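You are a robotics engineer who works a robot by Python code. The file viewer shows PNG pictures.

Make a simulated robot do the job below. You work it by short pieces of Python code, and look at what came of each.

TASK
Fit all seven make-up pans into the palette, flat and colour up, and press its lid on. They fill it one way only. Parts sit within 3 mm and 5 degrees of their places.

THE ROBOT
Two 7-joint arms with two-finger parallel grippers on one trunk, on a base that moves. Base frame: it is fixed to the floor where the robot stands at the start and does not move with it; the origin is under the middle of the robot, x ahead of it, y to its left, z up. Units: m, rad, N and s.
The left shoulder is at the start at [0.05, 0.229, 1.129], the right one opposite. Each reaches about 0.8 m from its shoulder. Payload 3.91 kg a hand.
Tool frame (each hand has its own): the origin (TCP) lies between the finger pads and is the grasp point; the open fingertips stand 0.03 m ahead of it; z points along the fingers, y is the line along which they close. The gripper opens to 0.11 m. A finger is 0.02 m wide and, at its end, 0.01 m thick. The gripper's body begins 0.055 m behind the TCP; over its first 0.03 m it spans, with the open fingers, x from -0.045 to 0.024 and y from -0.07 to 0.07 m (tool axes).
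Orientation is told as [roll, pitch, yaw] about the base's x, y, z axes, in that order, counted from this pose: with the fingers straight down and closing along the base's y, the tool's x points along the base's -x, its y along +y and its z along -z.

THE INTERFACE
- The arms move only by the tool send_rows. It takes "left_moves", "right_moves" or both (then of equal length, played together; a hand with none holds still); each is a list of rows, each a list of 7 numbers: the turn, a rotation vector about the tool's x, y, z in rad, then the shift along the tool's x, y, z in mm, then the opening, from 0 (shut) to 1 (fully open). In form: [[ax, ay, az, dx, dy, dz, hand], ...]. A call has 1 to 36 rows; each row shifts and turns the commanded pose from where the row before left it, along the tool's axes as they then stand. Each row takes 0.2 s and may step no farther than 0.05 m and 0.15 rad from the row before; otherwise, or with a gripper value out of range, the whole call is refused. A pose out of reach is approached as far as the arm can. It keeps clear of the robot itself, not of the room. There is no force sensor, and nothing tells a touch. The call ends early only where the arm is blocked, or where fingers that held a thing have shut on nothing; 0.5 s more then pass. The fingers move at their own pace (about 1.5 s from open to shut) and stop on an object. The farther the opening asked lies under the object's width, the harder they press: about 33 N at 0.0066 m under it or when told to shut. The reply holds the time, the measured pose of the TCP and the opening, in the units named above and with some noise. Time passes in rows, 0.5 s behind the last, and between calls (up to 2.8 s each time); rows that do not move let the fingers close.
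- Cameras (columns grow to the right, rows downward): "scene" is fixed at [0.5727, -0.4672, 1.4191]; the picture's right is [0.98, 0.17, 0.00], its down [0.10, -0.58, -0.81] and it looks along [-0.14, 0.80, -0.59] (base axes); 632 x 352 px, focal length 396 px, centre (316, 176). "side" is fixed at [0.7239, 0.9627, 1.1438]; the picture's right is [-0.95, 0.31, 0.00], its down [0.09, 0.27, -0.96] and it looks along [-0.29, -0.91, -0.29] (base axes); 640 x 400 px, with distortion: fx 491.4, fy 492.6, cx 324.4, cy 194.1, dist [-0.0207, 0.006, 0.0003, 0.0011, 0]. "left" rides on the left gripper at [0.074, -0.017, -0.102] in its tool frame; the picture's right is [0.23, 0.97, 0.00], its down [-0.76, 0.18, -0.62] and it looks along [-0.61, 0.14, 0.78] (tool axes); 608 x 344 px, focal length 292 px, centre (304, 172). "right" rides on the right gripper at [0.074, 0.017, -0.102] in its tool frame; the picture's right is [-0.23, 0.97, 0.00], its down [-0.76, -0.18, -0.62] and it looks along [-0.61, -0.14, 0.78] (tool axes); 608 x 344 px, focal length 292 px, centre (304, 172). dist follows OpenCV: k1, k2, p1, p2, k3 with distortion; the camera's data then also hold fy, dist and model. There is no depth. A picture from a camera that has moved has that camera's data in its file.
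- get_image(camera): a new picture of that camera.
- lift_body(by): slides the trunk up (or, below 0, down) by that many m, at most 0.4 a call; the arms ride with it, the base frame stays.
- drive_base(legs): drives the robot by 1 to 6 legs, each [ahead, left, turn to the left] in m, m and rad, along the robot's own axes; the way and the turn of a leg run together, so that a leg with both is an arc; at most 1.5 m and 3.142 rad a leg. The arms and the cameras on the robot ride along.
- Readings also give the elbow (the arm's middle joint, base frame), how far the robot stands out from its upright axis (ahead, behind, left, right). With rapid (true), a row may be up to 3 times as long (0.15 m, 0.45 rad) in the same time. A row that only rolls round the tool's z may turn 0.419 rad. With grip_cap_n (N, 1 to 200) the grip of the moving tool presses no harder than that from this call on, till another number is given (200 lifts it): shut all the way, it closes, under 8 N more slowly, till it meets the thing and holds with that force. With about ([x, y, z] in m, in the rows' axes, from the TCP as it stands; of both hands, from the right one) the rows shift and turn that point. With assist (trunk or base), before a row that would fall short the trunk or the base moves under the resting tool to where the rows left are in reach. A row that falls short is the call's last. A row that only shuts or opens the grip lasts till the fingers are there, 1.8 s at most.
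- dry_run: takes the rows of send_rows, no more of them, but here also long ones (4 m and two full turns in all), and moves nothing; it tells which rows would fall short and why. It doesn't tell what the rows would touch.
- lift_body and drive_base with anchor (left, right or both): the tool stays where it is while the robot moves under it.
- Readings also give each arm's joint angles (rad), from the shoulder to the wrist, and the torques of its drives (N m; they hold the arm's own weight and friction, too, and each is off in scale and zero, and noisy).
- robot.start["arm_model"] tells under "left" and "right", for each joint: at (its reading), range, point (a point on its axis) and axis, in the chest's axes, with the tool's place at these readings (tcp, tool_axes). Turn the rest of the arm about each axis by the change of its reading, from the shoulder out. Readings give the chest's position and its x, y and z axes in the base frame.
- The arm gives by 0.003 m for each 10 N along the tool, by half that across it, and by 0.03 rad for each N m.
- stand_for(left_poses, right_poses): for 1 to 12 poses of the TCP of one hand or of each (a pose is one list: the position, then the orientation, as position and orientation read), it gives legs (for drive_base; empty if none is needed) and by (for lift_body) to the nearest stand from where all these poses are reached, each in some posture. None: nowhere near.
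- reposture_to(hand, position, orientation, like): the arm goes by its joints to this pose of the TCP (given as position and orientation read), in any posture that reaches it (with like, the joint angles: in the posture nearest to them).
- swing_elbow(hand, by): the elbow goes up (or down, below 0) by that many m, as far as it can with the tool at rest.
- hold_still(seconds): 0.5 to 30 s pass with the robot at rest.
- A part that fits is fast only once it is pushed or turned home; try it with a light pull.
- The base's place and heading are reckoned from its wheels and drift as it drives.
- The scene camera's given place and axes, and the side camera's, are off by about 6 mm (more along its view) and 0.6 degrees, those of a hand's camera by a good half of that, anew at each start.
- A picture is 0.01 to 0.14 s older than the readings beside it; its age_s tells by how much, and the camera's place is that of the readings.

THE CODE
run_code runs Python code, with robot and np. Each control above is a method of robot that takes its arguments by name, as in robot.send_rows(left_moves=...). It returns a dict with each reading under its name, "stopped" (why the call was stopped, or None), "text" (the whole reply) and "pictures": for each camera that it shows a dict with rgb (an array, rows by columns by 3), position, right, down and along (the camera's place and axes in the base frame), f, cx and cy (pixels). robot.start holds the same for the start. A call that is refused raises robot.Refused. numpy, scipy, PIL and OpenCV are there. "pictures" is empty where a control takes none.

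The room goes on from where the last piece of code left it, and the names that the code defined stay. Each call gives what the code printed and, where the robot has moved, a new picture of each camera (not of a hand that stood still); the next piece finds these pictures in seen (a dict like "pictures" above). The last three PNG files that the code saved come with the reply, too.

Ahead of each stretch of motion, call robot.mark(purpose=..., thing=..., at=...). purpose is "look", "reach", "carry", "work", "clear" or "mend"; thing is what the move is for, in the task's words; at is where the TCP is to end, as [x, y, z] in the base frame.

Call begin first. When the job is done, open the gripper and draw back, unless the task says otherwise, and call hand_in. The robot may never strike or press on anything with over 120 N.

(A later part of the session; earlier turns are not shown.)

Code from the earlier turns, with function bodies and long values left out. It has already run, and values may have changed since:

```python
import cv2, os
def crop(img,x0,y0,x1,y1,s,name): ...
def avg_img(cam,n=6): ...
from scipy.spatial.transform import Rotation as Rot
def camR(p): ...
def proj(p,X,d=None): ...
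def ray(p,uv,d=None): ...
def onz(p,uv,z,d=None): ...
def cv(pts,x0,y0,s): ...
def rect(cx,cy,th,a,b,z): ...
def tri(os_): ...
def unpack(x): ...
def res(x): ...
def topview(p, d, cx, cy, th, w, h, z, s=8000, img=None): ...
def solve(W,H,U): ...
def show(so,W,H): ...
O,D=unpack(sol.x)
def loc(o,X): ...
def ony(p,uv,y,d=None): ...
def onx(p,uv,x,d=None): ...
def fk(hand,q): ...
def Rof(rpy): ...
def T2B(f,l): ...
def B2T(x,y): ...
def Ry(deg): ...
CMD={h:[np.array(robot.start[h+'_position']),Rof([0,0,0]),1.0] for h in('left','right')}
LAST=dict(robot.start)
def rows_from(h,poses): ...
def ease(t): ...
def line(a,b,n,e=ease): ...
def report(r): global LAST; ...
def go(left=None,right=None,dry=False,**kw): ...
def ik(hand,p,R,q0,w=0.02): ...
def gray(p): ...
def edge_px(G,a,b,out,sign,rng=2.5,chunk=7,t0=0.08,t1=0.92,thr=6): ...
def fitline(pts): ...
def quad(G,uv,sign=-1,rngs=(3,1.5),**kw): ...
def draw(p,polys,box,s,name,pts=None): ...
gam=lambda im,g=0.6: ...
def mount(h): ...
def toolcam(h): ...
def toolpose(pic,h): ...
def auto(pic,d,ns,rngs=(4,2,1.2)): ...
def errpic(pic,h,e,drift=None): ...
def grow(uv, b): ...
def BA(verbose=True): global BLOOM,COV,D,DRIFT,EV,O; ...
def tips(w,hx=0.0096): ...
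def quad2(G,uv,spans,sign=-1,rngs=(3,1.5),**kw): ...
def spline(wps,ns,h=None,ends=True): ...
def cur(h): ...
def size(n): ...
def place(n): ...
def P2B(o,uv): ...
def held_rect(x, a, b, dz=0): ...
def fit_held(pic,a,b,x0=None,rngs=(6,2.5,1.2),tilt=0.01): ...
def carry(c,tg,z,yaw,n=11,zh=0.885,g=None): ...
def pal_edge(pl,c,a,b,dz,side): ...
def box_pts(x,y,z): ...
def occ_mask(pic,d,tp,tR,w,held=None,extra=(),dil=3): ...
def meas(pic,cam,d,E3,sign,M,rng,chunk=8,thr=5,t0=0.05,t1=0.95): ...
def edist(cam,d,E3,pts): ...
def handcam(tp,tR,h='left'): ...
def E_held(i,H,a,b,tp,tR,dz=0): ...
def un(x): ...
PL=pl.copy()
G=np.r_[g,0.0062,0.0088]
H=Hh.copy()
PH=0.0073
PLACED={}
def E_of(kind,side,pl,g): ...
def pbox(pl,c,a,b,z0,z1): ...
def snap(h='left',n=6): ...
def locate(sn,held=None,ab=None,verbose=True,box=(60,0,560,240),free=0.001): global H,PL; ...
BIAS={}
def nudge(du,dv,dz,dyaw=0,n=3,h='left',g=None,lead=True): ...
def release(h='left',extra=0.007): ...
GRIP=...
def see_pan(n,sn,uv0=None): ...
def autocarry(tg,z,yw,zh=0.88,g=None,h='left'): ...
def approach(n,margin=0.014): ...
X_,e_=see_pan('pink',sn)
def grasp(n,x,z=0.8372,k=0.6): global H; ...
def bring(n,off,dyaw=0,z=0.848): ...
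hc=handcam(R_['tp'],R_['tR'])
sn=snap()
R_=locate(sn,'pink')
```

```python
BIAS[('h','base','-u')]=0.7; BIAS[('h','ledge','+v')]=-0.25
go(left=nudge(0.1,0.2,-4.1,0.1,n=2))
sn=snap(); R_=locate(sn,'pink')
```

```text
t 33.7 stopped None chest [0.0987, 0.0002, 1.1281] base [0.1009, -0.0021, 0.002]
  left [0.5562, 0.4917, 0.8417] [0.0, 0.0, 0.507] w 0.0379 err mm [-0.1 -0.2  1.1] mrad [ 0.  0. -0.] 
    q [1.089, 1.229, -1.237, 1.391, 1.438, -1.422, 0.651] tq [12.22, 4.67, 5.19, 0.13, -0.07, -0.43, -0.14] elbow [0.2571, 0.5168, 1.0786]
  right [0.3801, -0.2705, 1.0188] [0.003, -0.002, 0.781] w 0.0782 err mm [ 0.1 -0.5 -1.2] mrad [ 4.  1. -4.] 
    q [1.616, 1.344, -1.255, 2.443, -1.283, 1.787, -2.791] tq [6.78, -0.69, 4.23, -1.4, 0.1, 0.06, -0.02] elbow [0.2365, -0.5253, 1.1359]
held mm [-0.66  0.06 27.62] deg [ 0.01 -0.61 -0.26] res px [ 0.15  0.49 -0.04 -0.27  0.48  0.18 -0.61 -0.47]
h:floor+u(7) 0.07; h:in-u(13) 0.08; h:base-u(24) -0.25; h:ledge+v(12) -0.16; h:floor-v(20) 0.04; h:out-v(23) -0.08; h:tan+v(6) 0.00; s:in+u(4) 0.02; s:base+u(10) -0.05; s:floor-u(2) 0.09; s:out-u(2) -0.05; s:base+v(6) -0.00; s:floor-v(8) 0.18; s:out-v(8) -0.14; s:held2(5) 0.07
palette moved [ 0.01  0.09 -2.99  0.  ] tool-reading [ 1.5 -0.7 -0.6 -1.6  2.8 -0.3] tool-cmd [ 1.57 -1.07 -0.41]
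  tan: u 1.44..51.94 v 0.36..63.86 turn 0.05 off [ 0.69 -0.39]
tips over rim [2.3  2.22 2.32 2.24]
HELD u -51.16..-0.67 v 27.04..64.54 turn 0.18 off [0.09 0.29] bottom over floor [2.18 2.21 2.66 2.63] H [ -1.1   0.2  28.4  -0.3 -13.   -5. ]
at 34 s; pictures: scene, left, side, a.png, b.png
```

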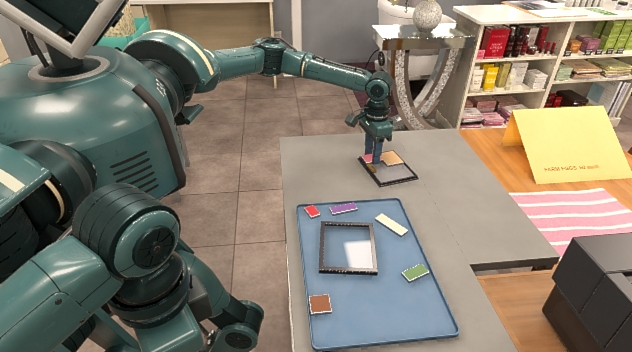

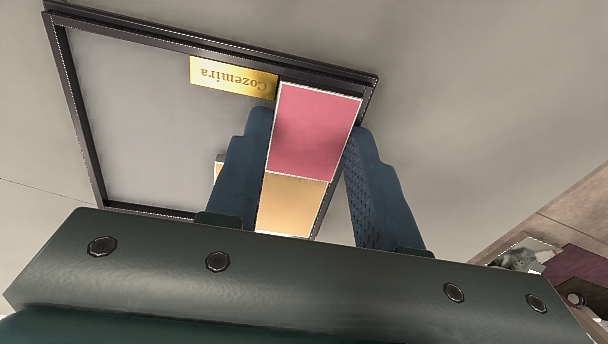

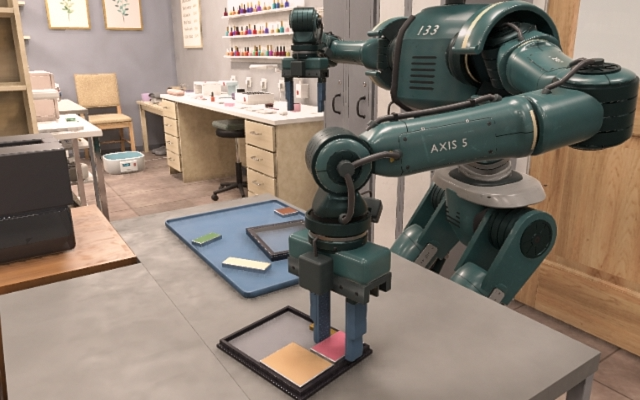

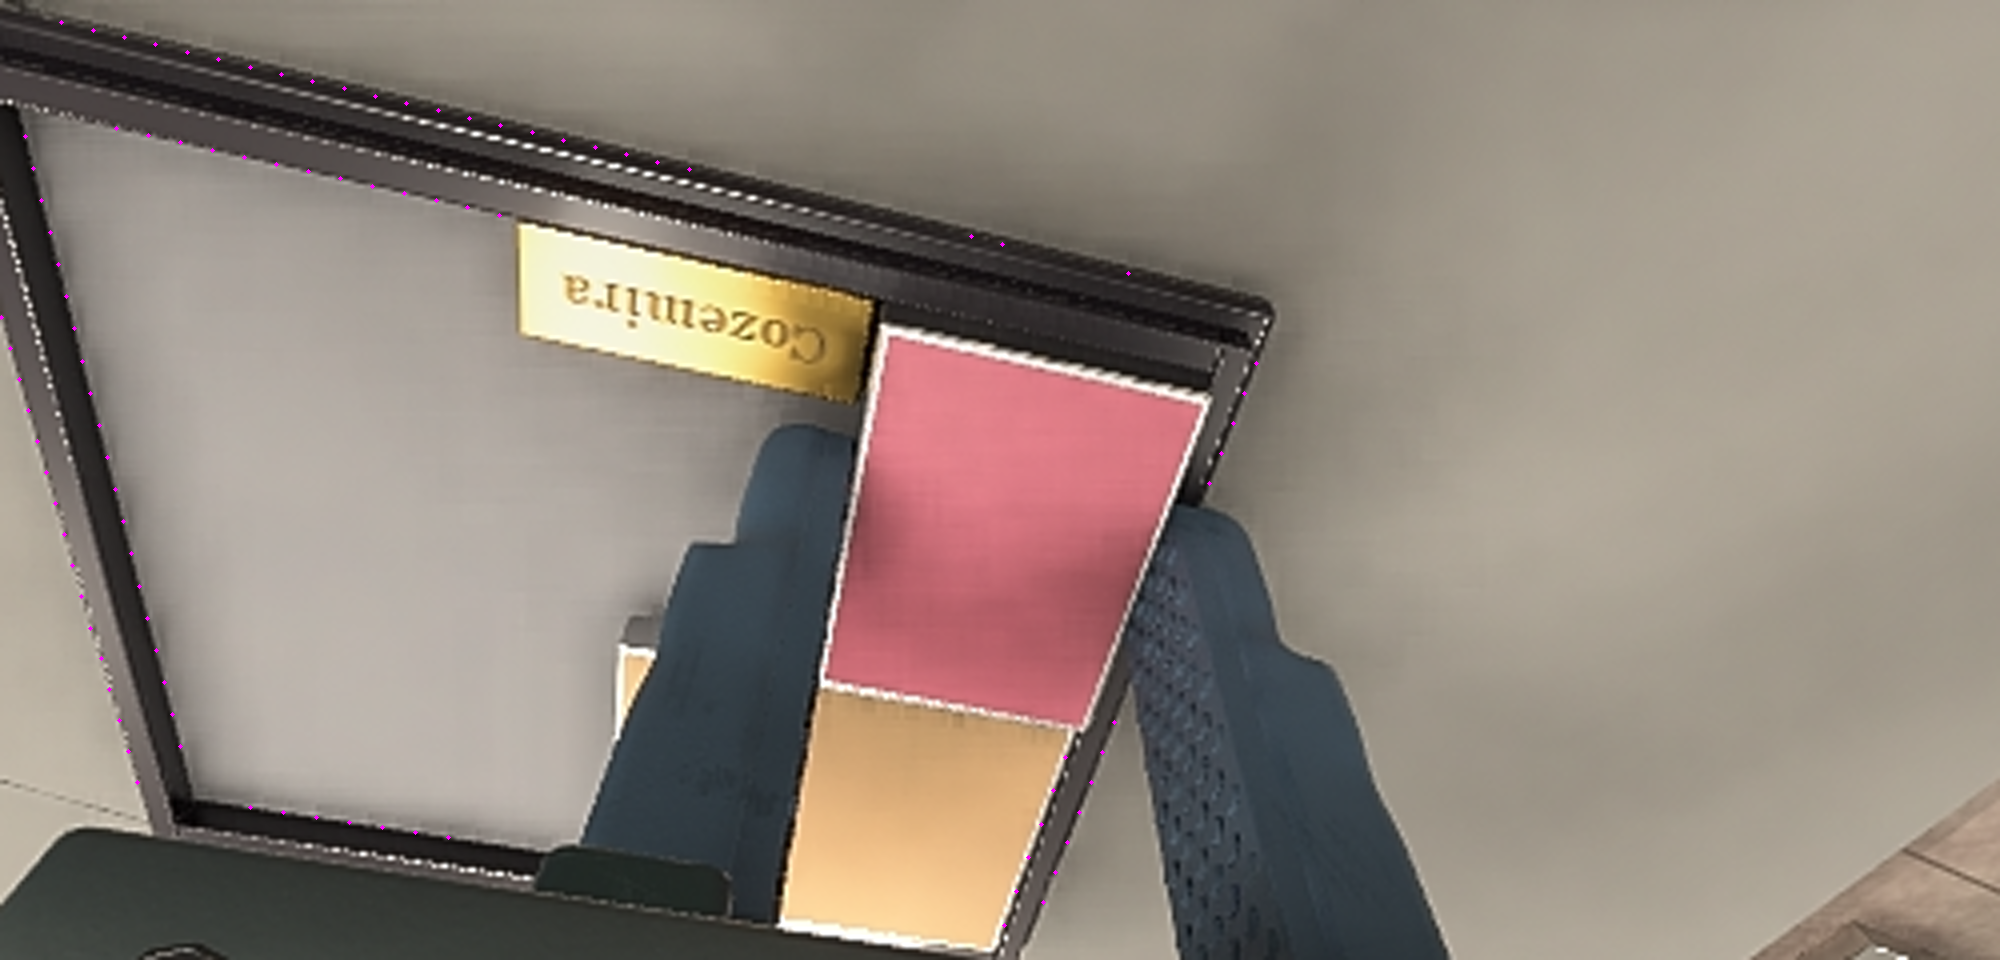

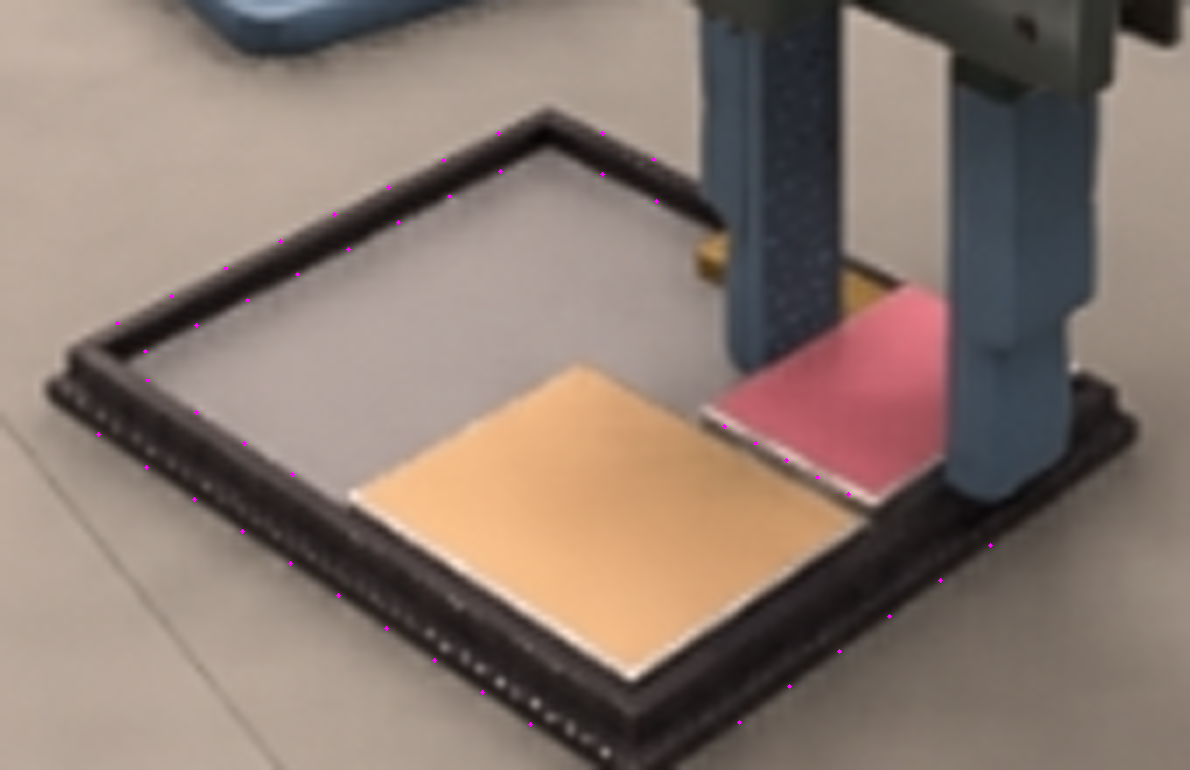

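```python
def letgo(n,R_):
    robot.mark(purpose="clear",thing=n+" make-up pan",at=CMD['left'][0].tolist())
    go(left=release())
    PLACED[n]=np.r_[R_['uv'],np.radians(R_['th'])]
letgo('pink',R_)
sn=approach('purple'); X_,e_=see_pan('purple',sn)
crop(sn['F']['rgb'],210,290,380,400,7,'b.png')
```

```text
t 35.0 stopped None chest [0.0986, 0.0005, 1.1281] base [0.1009, -0.0021, 0.002]
  left [0.5567, 0.4927, 0.8406] [0.002, 0.0, 0.507] w 0.0451 err mm [0.4 0.8 0. ] mrad [ 2.  1. -0.] 
    q [1.087, 1.23, -1.236, 1.395, 1.436, -1.422, 0.654] tq [15.53, 3.18, 6.21, 1.15, 0.3, 0.14, -0.05] elbow [0.2576, 0.5166, 1.0799]
  right [0.3801, -0.2702, 1.019] [0.001, -0.002, 0.781] w 0.0782 err mm [ 0.1 -0.2 -1. ] mrad [ 2. -1. -4.] 
    q [1.616, 1.344, -1.255, 2.442, -1.283, 1.787, -2.791] tq [6.75, -0.43, 4.5, -1.56, 0.04, 0.01, 0.02] elbow [0.2365, -0.5253, 1.1359]
every row is in reach
t 39.1 stopped None chest [0.0987, 0.0004, 1.1274] base [0.1009, -0.0021, 0.002]
  left [0.5043, 0.257, 0.8498] [-0.002, 0.004, -1.085] w 0.0779 err mm [-0.2 -1.7  0.8] mrad [ 3.  4. -1.] 
    q [1.161, 1.037, -1.368, 1.981, 1.323, -1.515, -0.157] tq [14.62, 1.82, 5.68, 0.9, 0.06, 0.07, -0.08] elbow [0.3095, 0.4854, 1.0591]
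  right [0.3801, -0.2703, 1.0189] [0.001, -0.002, 0.781] w 0.0782 err mm [ 0.1 -0.3 -1.1] mrad [ 2. -1. -4.] 
    q [1.618, 1.344, -1.255, 2.442, -1.281, 1.787, -2.791] tq [6.32, 0.01, 4.68, -1.47, 0.08, 0.09, 0.02] elbow [0.2385, -0.5291, 1.1396]
purple in tool mm [ 1.64  0.03 40.77] expected [ 1.01  0.98 39.49] turn 0.05 res [-0.19  0.22  0.23  0.28  0.19 -0.21 -0.21 -0.27]
at 39 s; pictures: scene, left, side, a.png, b.png
```

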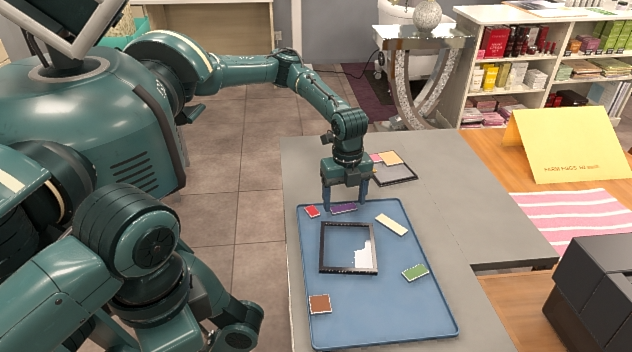

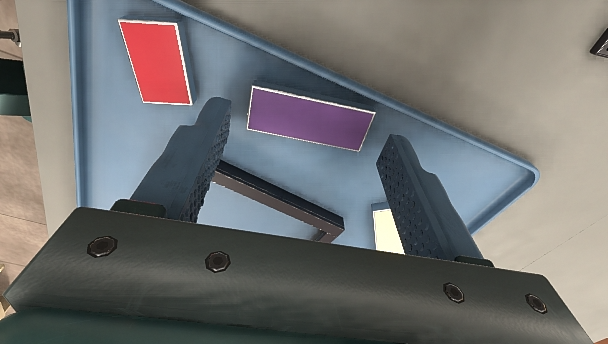

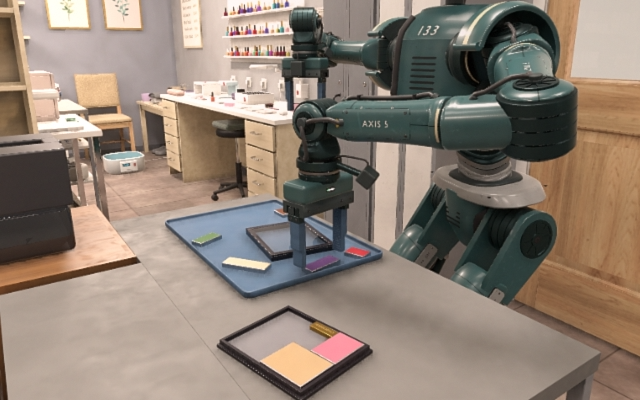

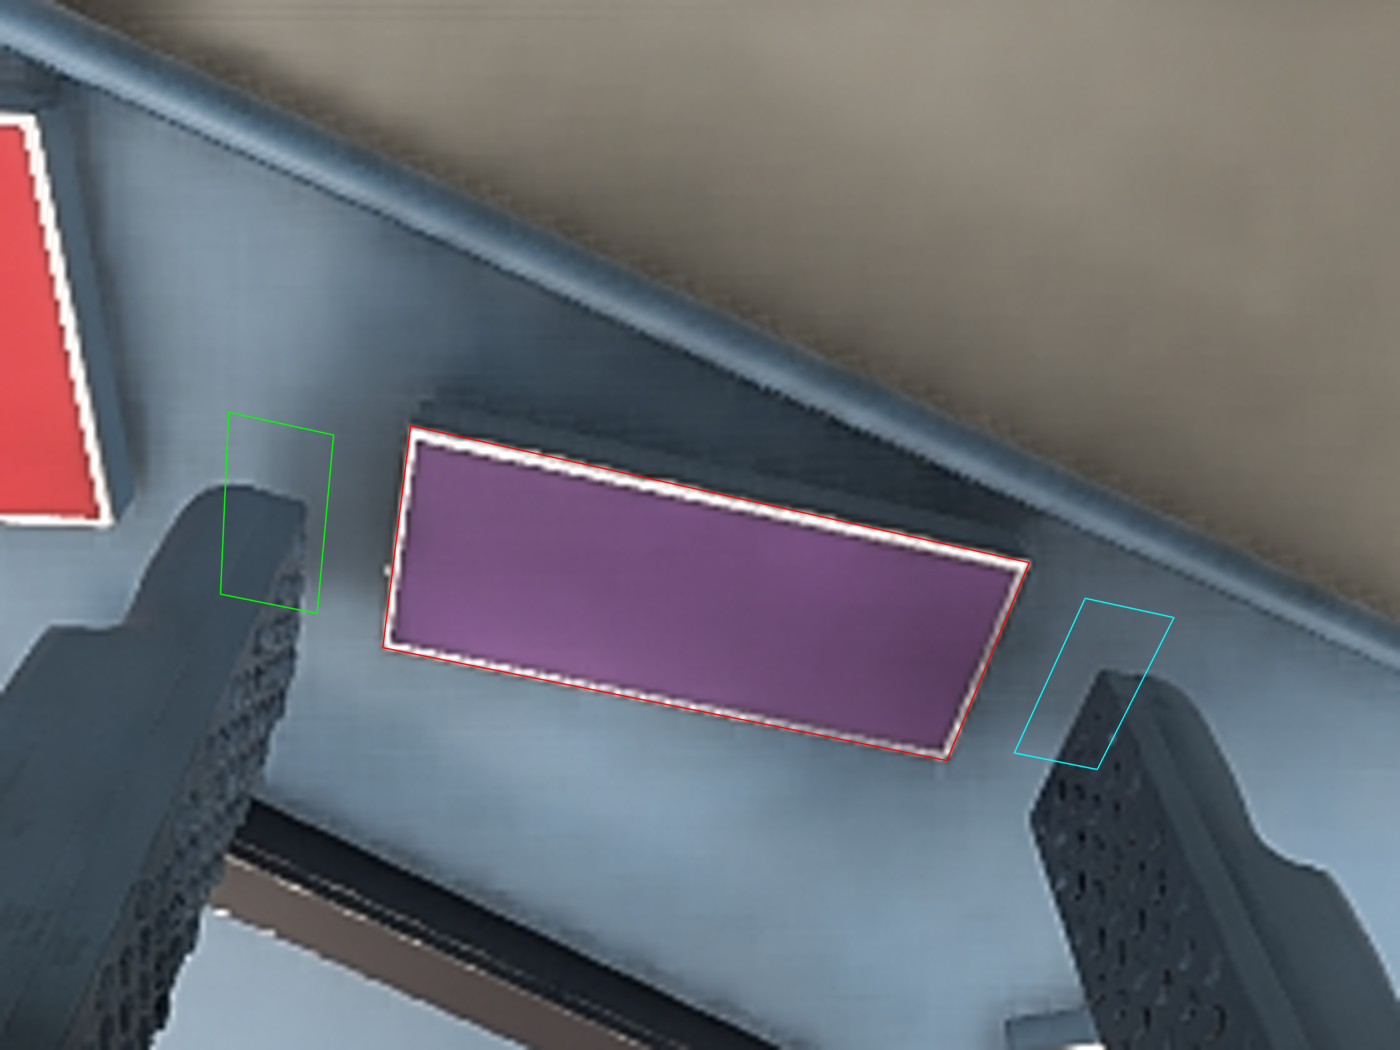

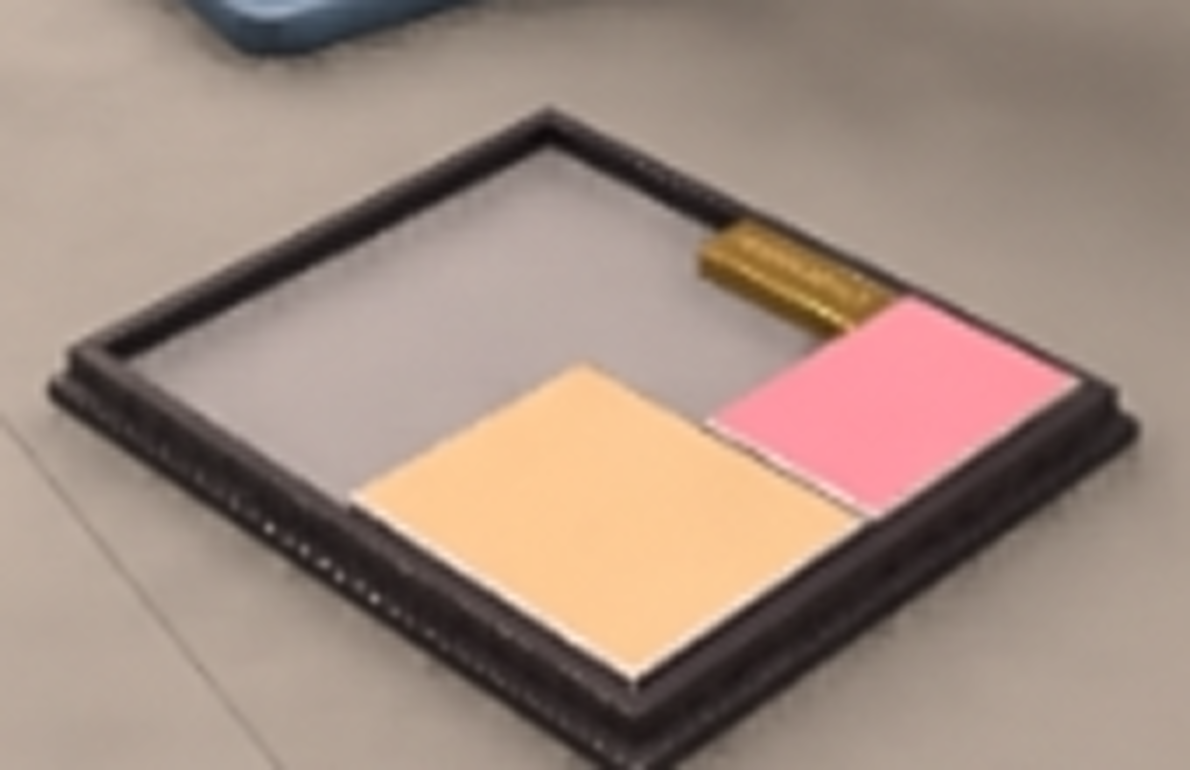

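```python
SNpurple=sn
if grasp('purple',X_,z=0.8368,k=0.4):
    sn=bring('purple',(-1.5,0.8)); R_=locate(sn,'purple')
```

```text
t 41.6 stopped None chest [0.0987, 0.0004, 1.1274] base [0.1009, -0.0021, 0.002]
  left [0.5051, 0.2587, 0.8367] [-0.002, 0.002, -1.084] w 0.0642 err mm [ 0.9 -0.6 -0.1] mrad [1. 3. 0.] 
    q [1.136, 1.033, -1.379, 1.972, 1.299, -1.489, -0.155] tq [15.0, 1.52, 5.52, 1.0, 0.12, -0.01, -0.13] elbow [0.3095, 0.4843, 1.0587]
  right [0.3801, -0.2703, 1.0189] [0.001, -0.002, 0.781] w 0.0782 err mm [ 0.1 -0.3 -1.1] mrad [ 2. -1. -4.] 
    q [1.618, 1.344, -1.255, 2.442, -1.281, 1.789, -2.791] tq [6.91, -0.21, 4.4, -1.56, 0.07, 0.02, 0.03] elbow [0.2385, -0.5291, 1.1396]
held mm [ 1.12  0.35 28.1 ] deg [ 0.07 -0.75  0.11] res px [-0.03  0.06 -0.14  0.32  0.31 -0.28 -0.11 -0.14]
every row is in reach
t 45.9 stopped None chest [0.1001, -0.0004, 1.1296] base [0.1009, -0.0021, 0.002]
  left [0.6532, 0.454, 0.8482] [0.004, -0.004, 0.512] w 0.0642 err mm [ 0.3 -0.9  0.2] mrad [ 5. -2.  3.] 
    q [1.222, 0.869, -1.225, 0.967, 1.34, -1.503, 0.579] tq [20.91, 2.46, 4.75, 1.13, 0.09, 0.04, -0.07] elbow [0.3553, 0.4566, 1.0633]
  right [0.3801, -0.2704, 1.0189] [0.001, -0.002, 0.781] w 0.0782 err mm [ 0.1 -0.4 -1.1] mrad [ 2. -1. -4.] 
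    q [1.614, 1.344, -1.257, 2.443, -1.286, 1.785, -2.791] tq [6.57, -0.44, 4.49, -1.36, -0.01, -0.02, -0.02] elbow [0.234, -0.5265, 1.1389]
held mm [ 0.96  0.21 28.16] deg [ 0.03 -0.22  0.09] res px [-0.02  0.06 -0.01  0.04  0.05 -0.02 -0.02 -0.09]
h:out+u(2) 0.00; h:out+v(11) -0.10; h:ledge-v(11) -0.29; h:tan+u(3) 0.16; h:tan-u(14) 0.10; h:tan+v(10) -0.03; h:tan-v(6) -0.03; h:pink+u(8) 0.00; h:pink+v(13) 0.19; h:pink-v(9) 0.17; s:base+u(10) 0.01; s:floor-u(2) 0.22; s:out-u(3) -0.11; s:base+v(8) -0.01; s:held2(6) 0.02
palette moved [-0.24 -0.07  3.3  -0.  ] tool-reading [ 1.2  0.1 -0.2 -2.8  0.  -0.4] tool-cmd [ 1.74 -1.37 -0.75]
  tan: u 1.02..51.52 v 0.86..64.36 turn 0.15 off [0.27 0.11]
  pink: u -50.96..-0.46 v 27.40..64.90 turn -0.28 off [0.29 0.65]
tips over rim [9.29 9.34 9.33 9.37]
HELD u 26.50..51.00 v -65.80..-2.30 turn -0.09 off [-0.25 -1.55] bottom over floor [9.48 9.54 9.75 9.68] H [ 0.9  0.2 28.2 -0.4 -5.8  1. ]
at 46 s; pictures: scene, left, side, c.png, a.png, b.png
```

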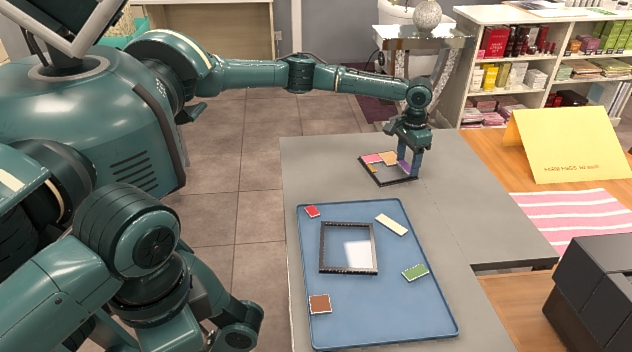

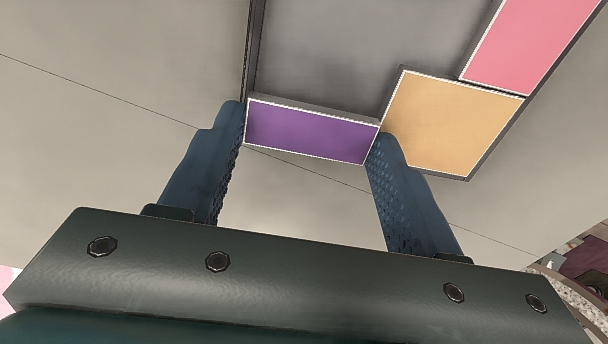

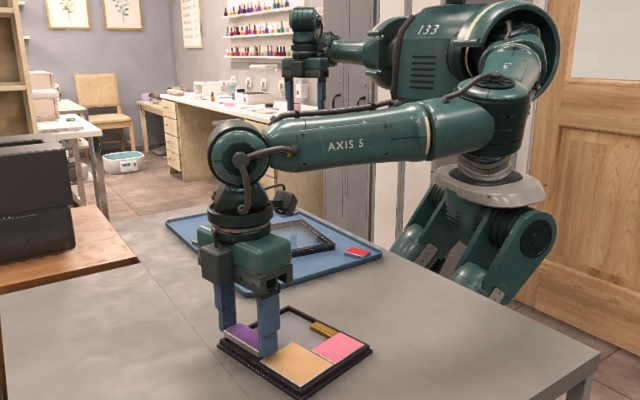

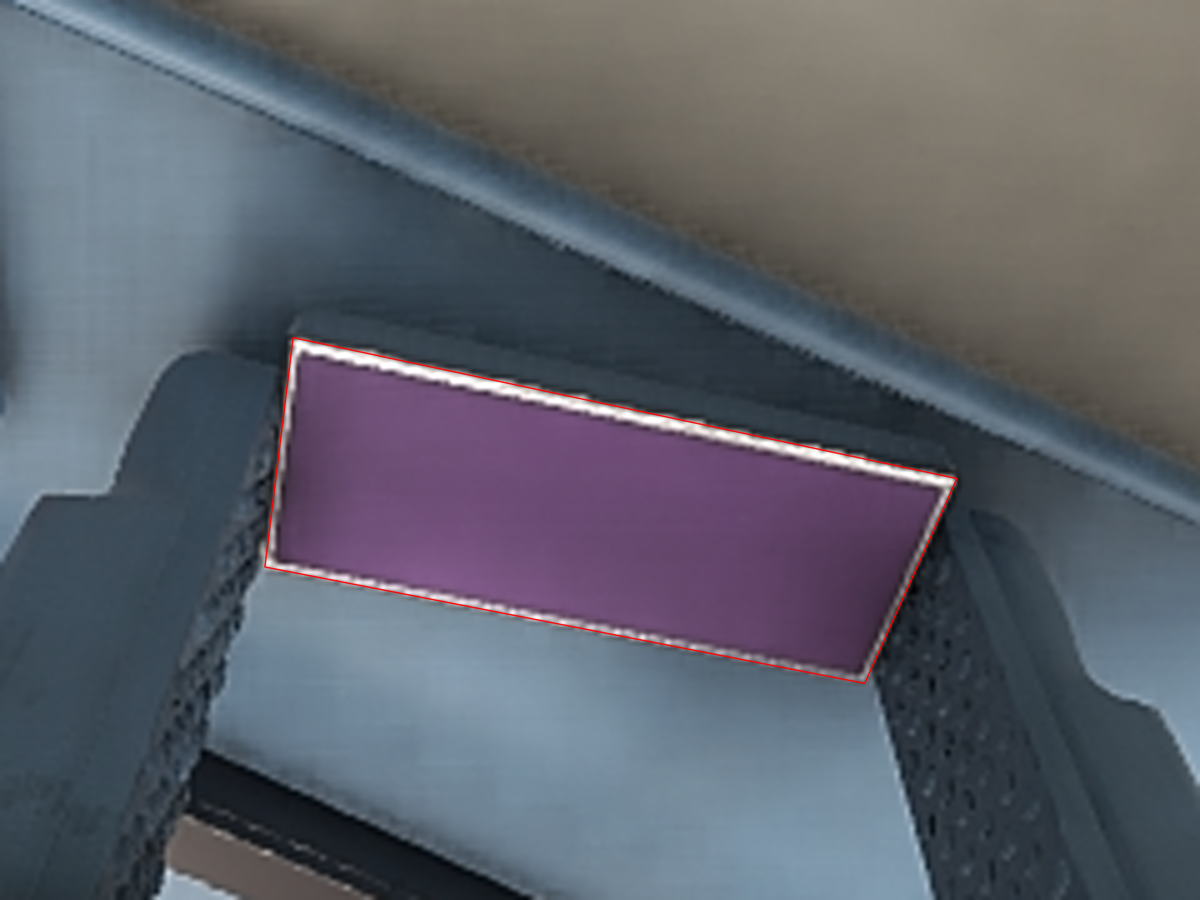

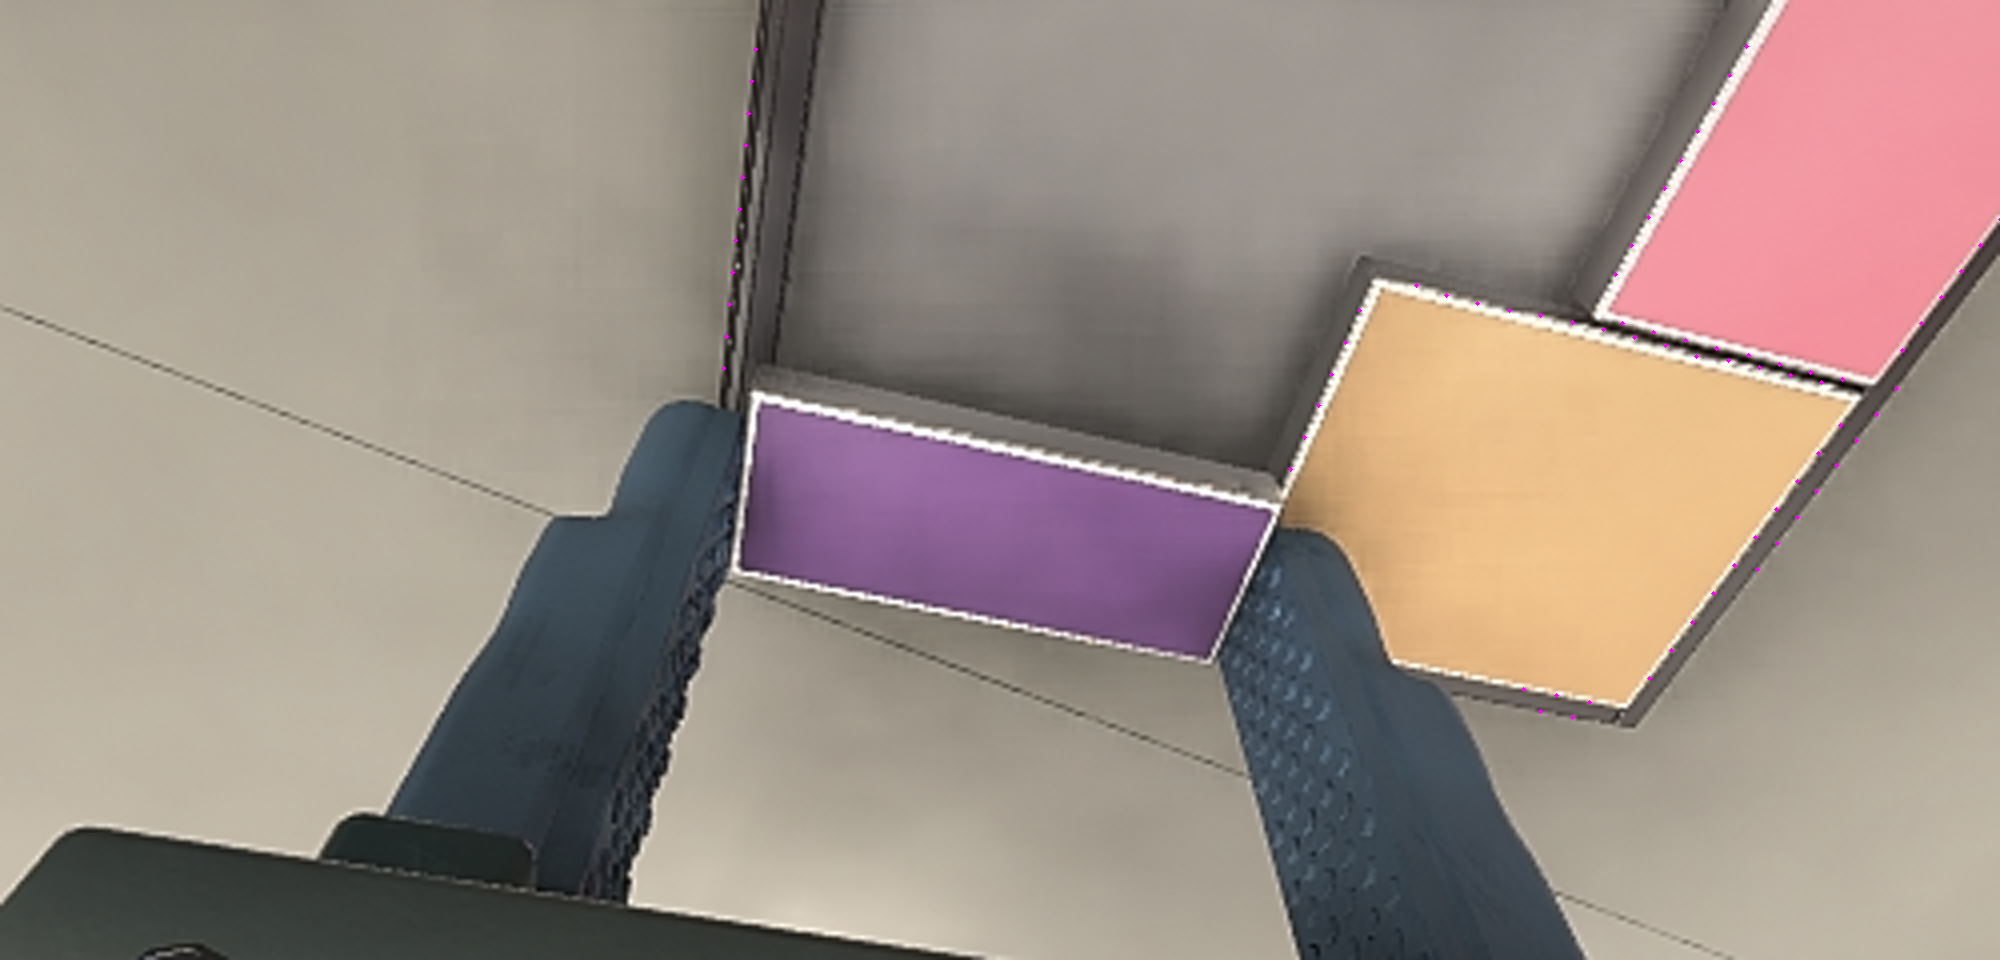

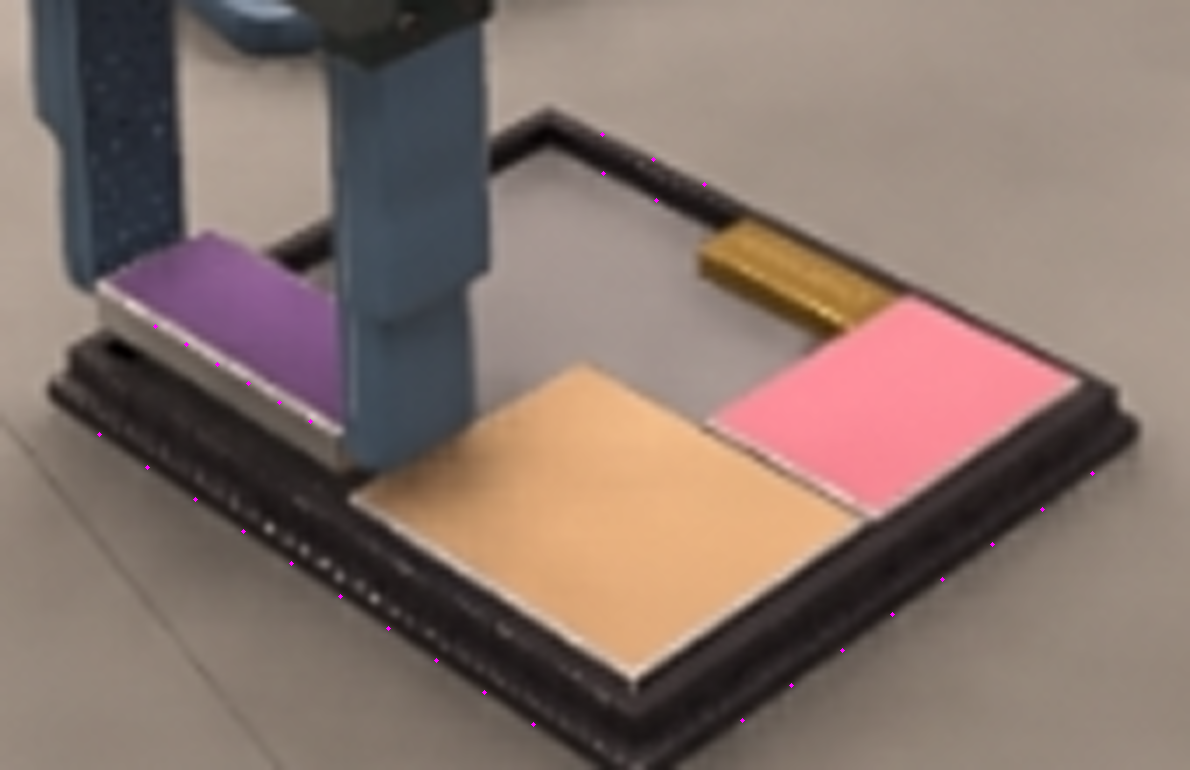

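```python
BIAS[('h','ledge','-v')]=-0.25
def settle(n,tgt,tip_end,R_,tol=(0.6,0.6),ab=None):
    """tgt: wanted offset from the nominal place (mm)"""
    global sn
    def err(R_): return (place(n)-R_['uv'])*1000+np.array(tgt)
    e=err(R_); bot=(R_['top']-PH+G[2])*1000
    if bot>8.6 or (np.abs(e)>tol).any():
        go(left=nudge(e[0],e[1],min(0,7.8-bot),-R_['th']*0.7,n=3))
        sn=snap(); R_=locate(sn,n,ab=ab); e=err(R_)
    if (np.abs(e)>tol).any() or abs(R_['th'])>0.7: print('NOT ALIGNED',e); return R_
    go(left=nudge(e[0]*0.6,e[1]*0.6,tip_end-R_['tipz']*1000,-R_['th']*0.4,n=2))
    sn=snap(); return locate(sn,n,ab=ab)
R_=settle('purple',(0.0,0.1),3.9,R_)
```

```text
t 46.6 stopped None chest [0.1001, -0.0004, 1.1296] base [0.1009, -0.0021, 0.002]
  left [0.6539, 0.4558, 0.8465] [0.004, -0.004, 0.512] w 0.0642 err mm [ 1.5 -0.7  0.3] mrad [ 5. -2.  2.] 
    q [1.218, 0.873, -1.225, 0.965, 1.34, -1.499, 0.572] tq [19.93, 1.66, 4.86, 0.69, 0.11, 0.05, -0.14] elbow [0.3532, 0.4552, 1.061]
  right [0.3801, -0.2704, 1.0189] [0.001, -0.002, 0.781] w 0.0782 err mm [ 0.1 -0.4 -1.1] mrad [ 2. -1. -4.] 
    q [1.614, 1.344, -1.257, 2.443, -1.286, 1.785, -2.791] tq [7.07, -0.63, 4.37, -1.46, 0.05, 0.04, 0.02] elbow [0.234, -0.5265, 1.1389]
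held mm [ 0.95  0.21 28.18] deg [ 0.04 -0.22  0.09] res px [-0.03  0.07  0.    0.02  0.03 -0.   -0.01 -0.1 ]
h:out+v(17) -0.16; h:floor-v(8) -0.25; h:ledge-v(11) 0.37; h:tan+u(2) 0.24; h:tan-u(14) 0.10; h:tan+v(10) 0.03; h:tan-v(5) 0.03; h:pink+u(8) 0.00; h:pink+v(13) 0.26; h:pink-v(9) 0.24; s:base+u(10) -0.02; s:floor-u(2) 0.21; s:out-u(3) -0.11; s:base+v(8) 0.01; s:held2(7) 0.04
palette moved [ 0.03 -0.01 -0.73 -0.  ] tool-reading [ 0.2  0.5  0.6 -3.1 -0.4 -0.2] tool-cmd [ 1.38 -0.08  0.77]
  tan: u 1.40..51.90 v 0.76..64.26 turn 0.30 off [0.65 0.01]
  pink: u -50.55..-0.05 v 27.33..64.83 turn -0.30 off [0.7  0.58]
tips over rim [8.97 9.02 9.06 9.11]
HELD u 27.12..51.62 v -62.78..0.72 turn -0.04 off [0.37 1.47] bottom over floor [9.09 9.22 9.43 9.3 ] H [ 0.9  0.2 28.3 -0.7 -5.5  0.8]
NOT ALIGNED [-0.3693 -1.3711]
at 47 s; pictures: scene, side, a.png, b.png
```

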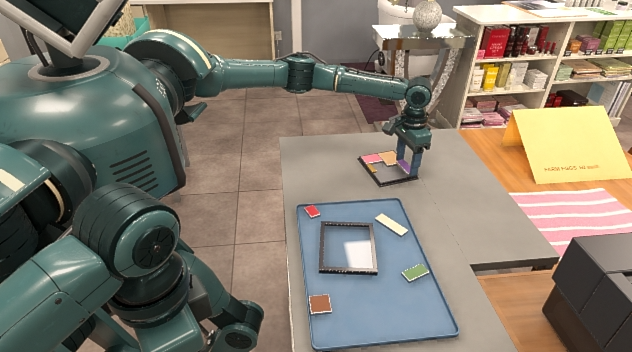

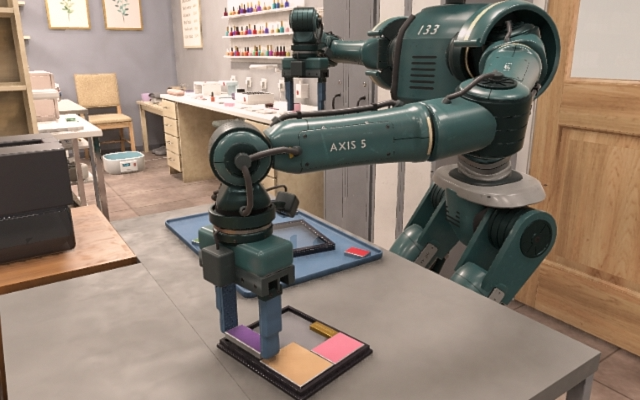

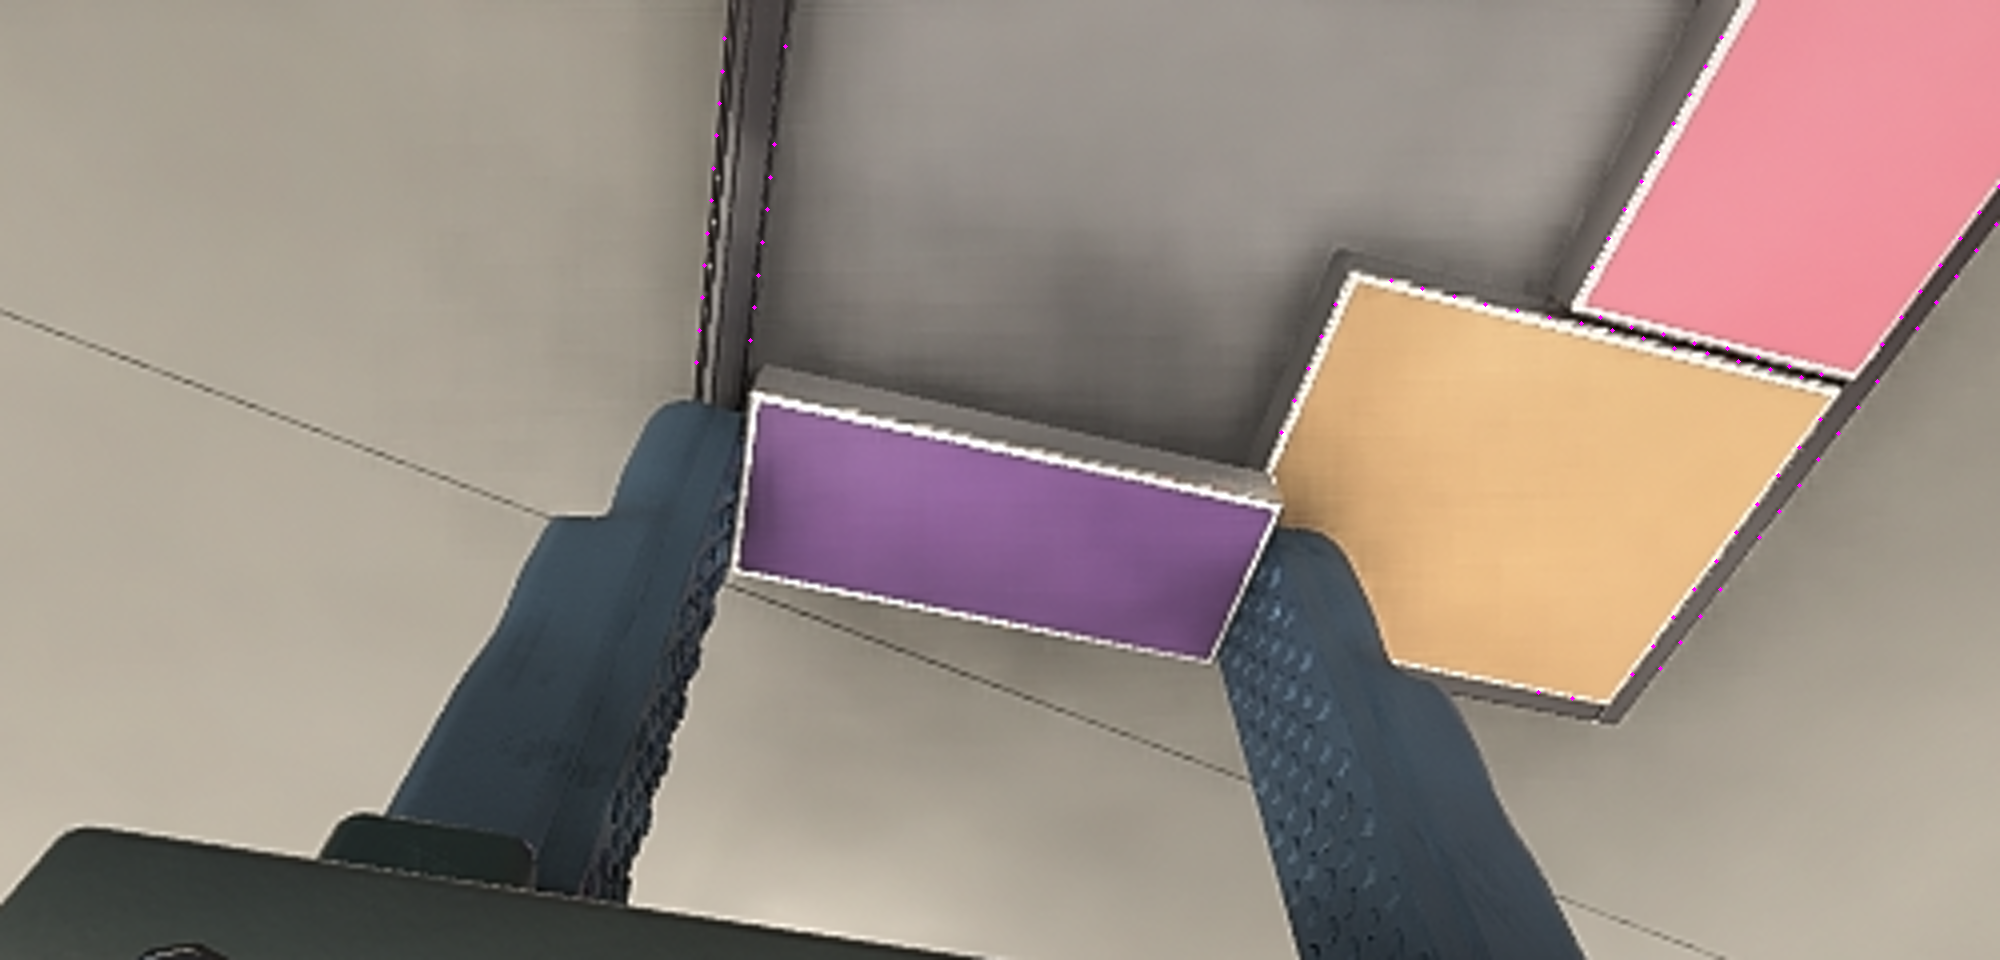

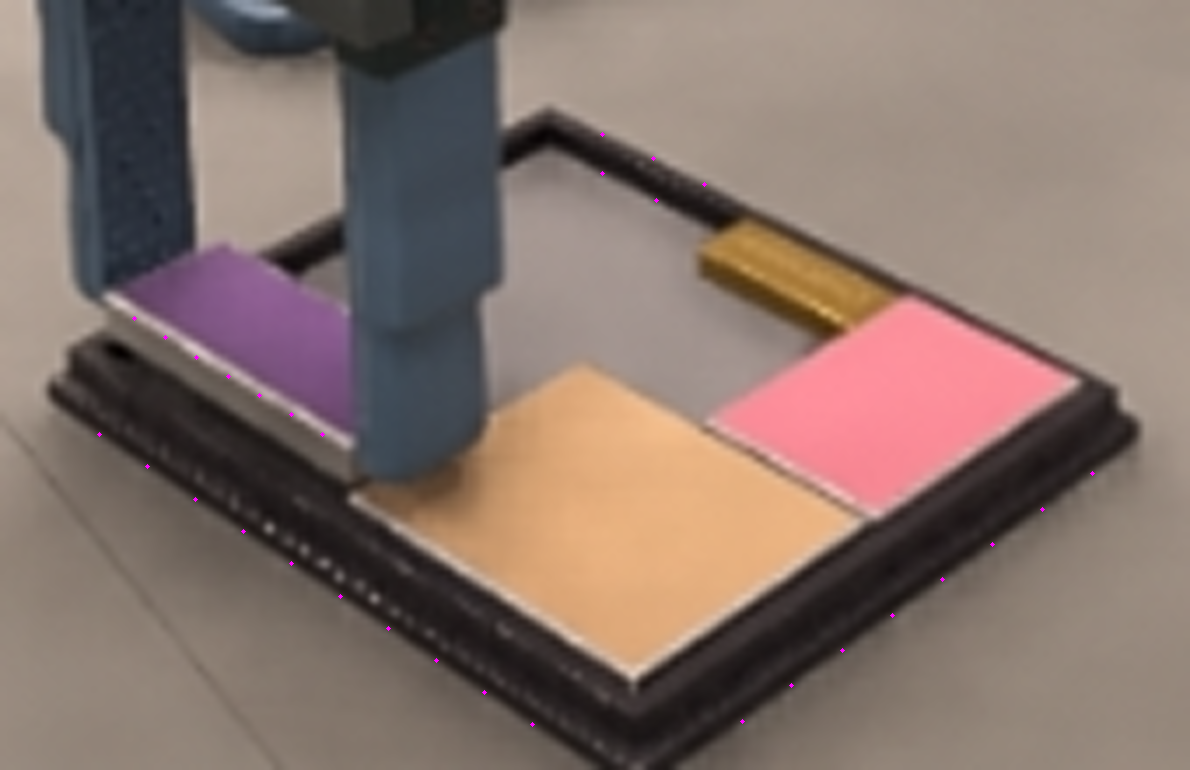

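```python
sn=snap(); R_=locate(sn,'purple'); print(toolpose(sn['S'],'left')[0], sn['S']['age_s'])
os.remove('a.png'); os.remove('b.png')
```

```text
held mm [ 0.95  0.21 28.18] deg [ 0.04 -0.22  0.09] res px [-0.02  0.08  0.    0.02  0.04 -0.   -0.01 -0.1 ]
h:out+v(17) -0.15; h:floor-v(8) -0.24; h:ledge-v(11) 0.38; h:tan+u(2) 0.24; h:tan-u(14) 0.11; h:tan+v(10) 0.03; h:tan-v(5) 0.03; h:pink+u(8) -0.00; h:pink+v(13) 0.26; h:pink-v(9) 0.24; s:base+u(10) -0.01; s:floor-u(2) 0.21; s:out-u(3) -0.12; s:base+v(8) 0.01; s:held2(7) 0.02
palette moved [-0.01 -0.01  0.06 -0.  ] tool-reading [ 0.3  0.5  0.6 -3.1 -0.5 -0.2] tool-cmd [ 1.46 -0.04  0.78]
  tan: u 1.52..52.02 v 0.76..64.26 turn 0.30 off [0.77 0.01]
  pink: u -50.43..0.07 v 27.33..64.83 turn -0.30 off [0.82 0.58]
tips over rim [8.99 9.04 9.07 9.12]
HELD u 27.21..51.71 v -62.78..0.72 turn -0.05 off [0.46 1.47] bottom over floor [9.15 9.27 9.48 9.36] H [ 0.9  0.2 28.3 -0.6 -5.6  0.8]
[0.6532 0.4561 0.8462] 0.106
at 47 s; pictures: none, as the robot has not moved
```

```python
PLACED['tan'][0]-=0.0002; PLACED['pink'][0]-=0.0003
go(left=nudge(-0.3,-1.1,-1.3,0,n=2))
sn=snap(); R_=locate(sn,'purple')
if np.abs((place('purple')-R_['uv'])*1000).max()<0.7:
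    e=(place('purple')-R_['uv'])*1000
    go(left=nudge(e[0]*0.5,e[1]*0.5,3.9-R_['tipz']*1000,0,n=2))
    sn=snap(); R_=locate(sn,'purple')
```

```text
t 47.3 stopped None chest [0.1, -0.0004, 1.1296] base [0.1009, -0.0021, 0.002]
  left [0.6533, 0.4553, 0.8454] [0.004, -0.004, 0.512] w 0.0642 err mm [ 0.7 -0.1  0.5] mrad [ 5. -2.  2.] 
    q [1.215, 0.874, -1.225, 0.974, 1.34, -1.497, 0.579] tq [20.02, 2.39, 4.99, 1.11, 0.17, 0.05, -0.1] elbow [0.3535, 0.4552, 1.0615]
  right [0.3801, -0.2703, 1.0189] [0.001, -0.002, 0.781] w 0.0782 err mm [ 0.1 -0.3 -1.1] mrad [ 2. -1. -4.] 
    q [1.614, 1.344, -1.257, 2.443, -1.286, 1.785, -2.791] tq [6.56, -0.41, 4.69, -1.58, 0.03, 0.03, 0.03] elbow [0.234, -0.5265, 1.1389]
held mm [ 0.96  0.2  28.17] deg [ 0.02 -0.2   0.06] res px [ 0.01  0.07 -0.02  0.03  0.07 -0.03 -0.06 -0.09]
h:out+u(2) -0.00; h:out+v(15) -0.07; h:ledge-v(12) -0.22; h:tan+u(2) 0.20; h:tan-u(14) 0.09; h:tan+v(10) -0.04; h:tan-v(5) -0.03; h:pink+u(8) -0.01; h:pink+v(13) 0.21; h:pink-v(10) 0.19; s:base+u(10) 0.03; s:floor-u(2) 0.19; s:out-u(2) -0.12; s:base+v(8) 0.01; s:held2(6) 0.01
palette moved [-0.05 -0.02  0.68 -0.  ] tool-reading [ 0.6  0.6 -0.3 -2.3 -0.5 -0.7] tool-cmd [ 0.31 -0.73  0.06]
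  tan: u 1.06..51.56 v 0.88..64.38 turn 0.24 off [0.31 0.13]
  pink: u -50.95..-0.45 v 27.44..64.94 turn -0.26 off [0.3  0.69]
tips over rim [6.96 7.02 7.05 7.1 ]
HELD u 25.55..50.05 v -63.96..-0.46 turn -0.14 off [-1.2   0.29] bottom over floor [7.19 7.3  7.5  7.4 ] H [ 0.9  0.2 28.2 -0.2 -5.4  0.8]
at 47 s; pictures: scene, side, a.png, b.png
```

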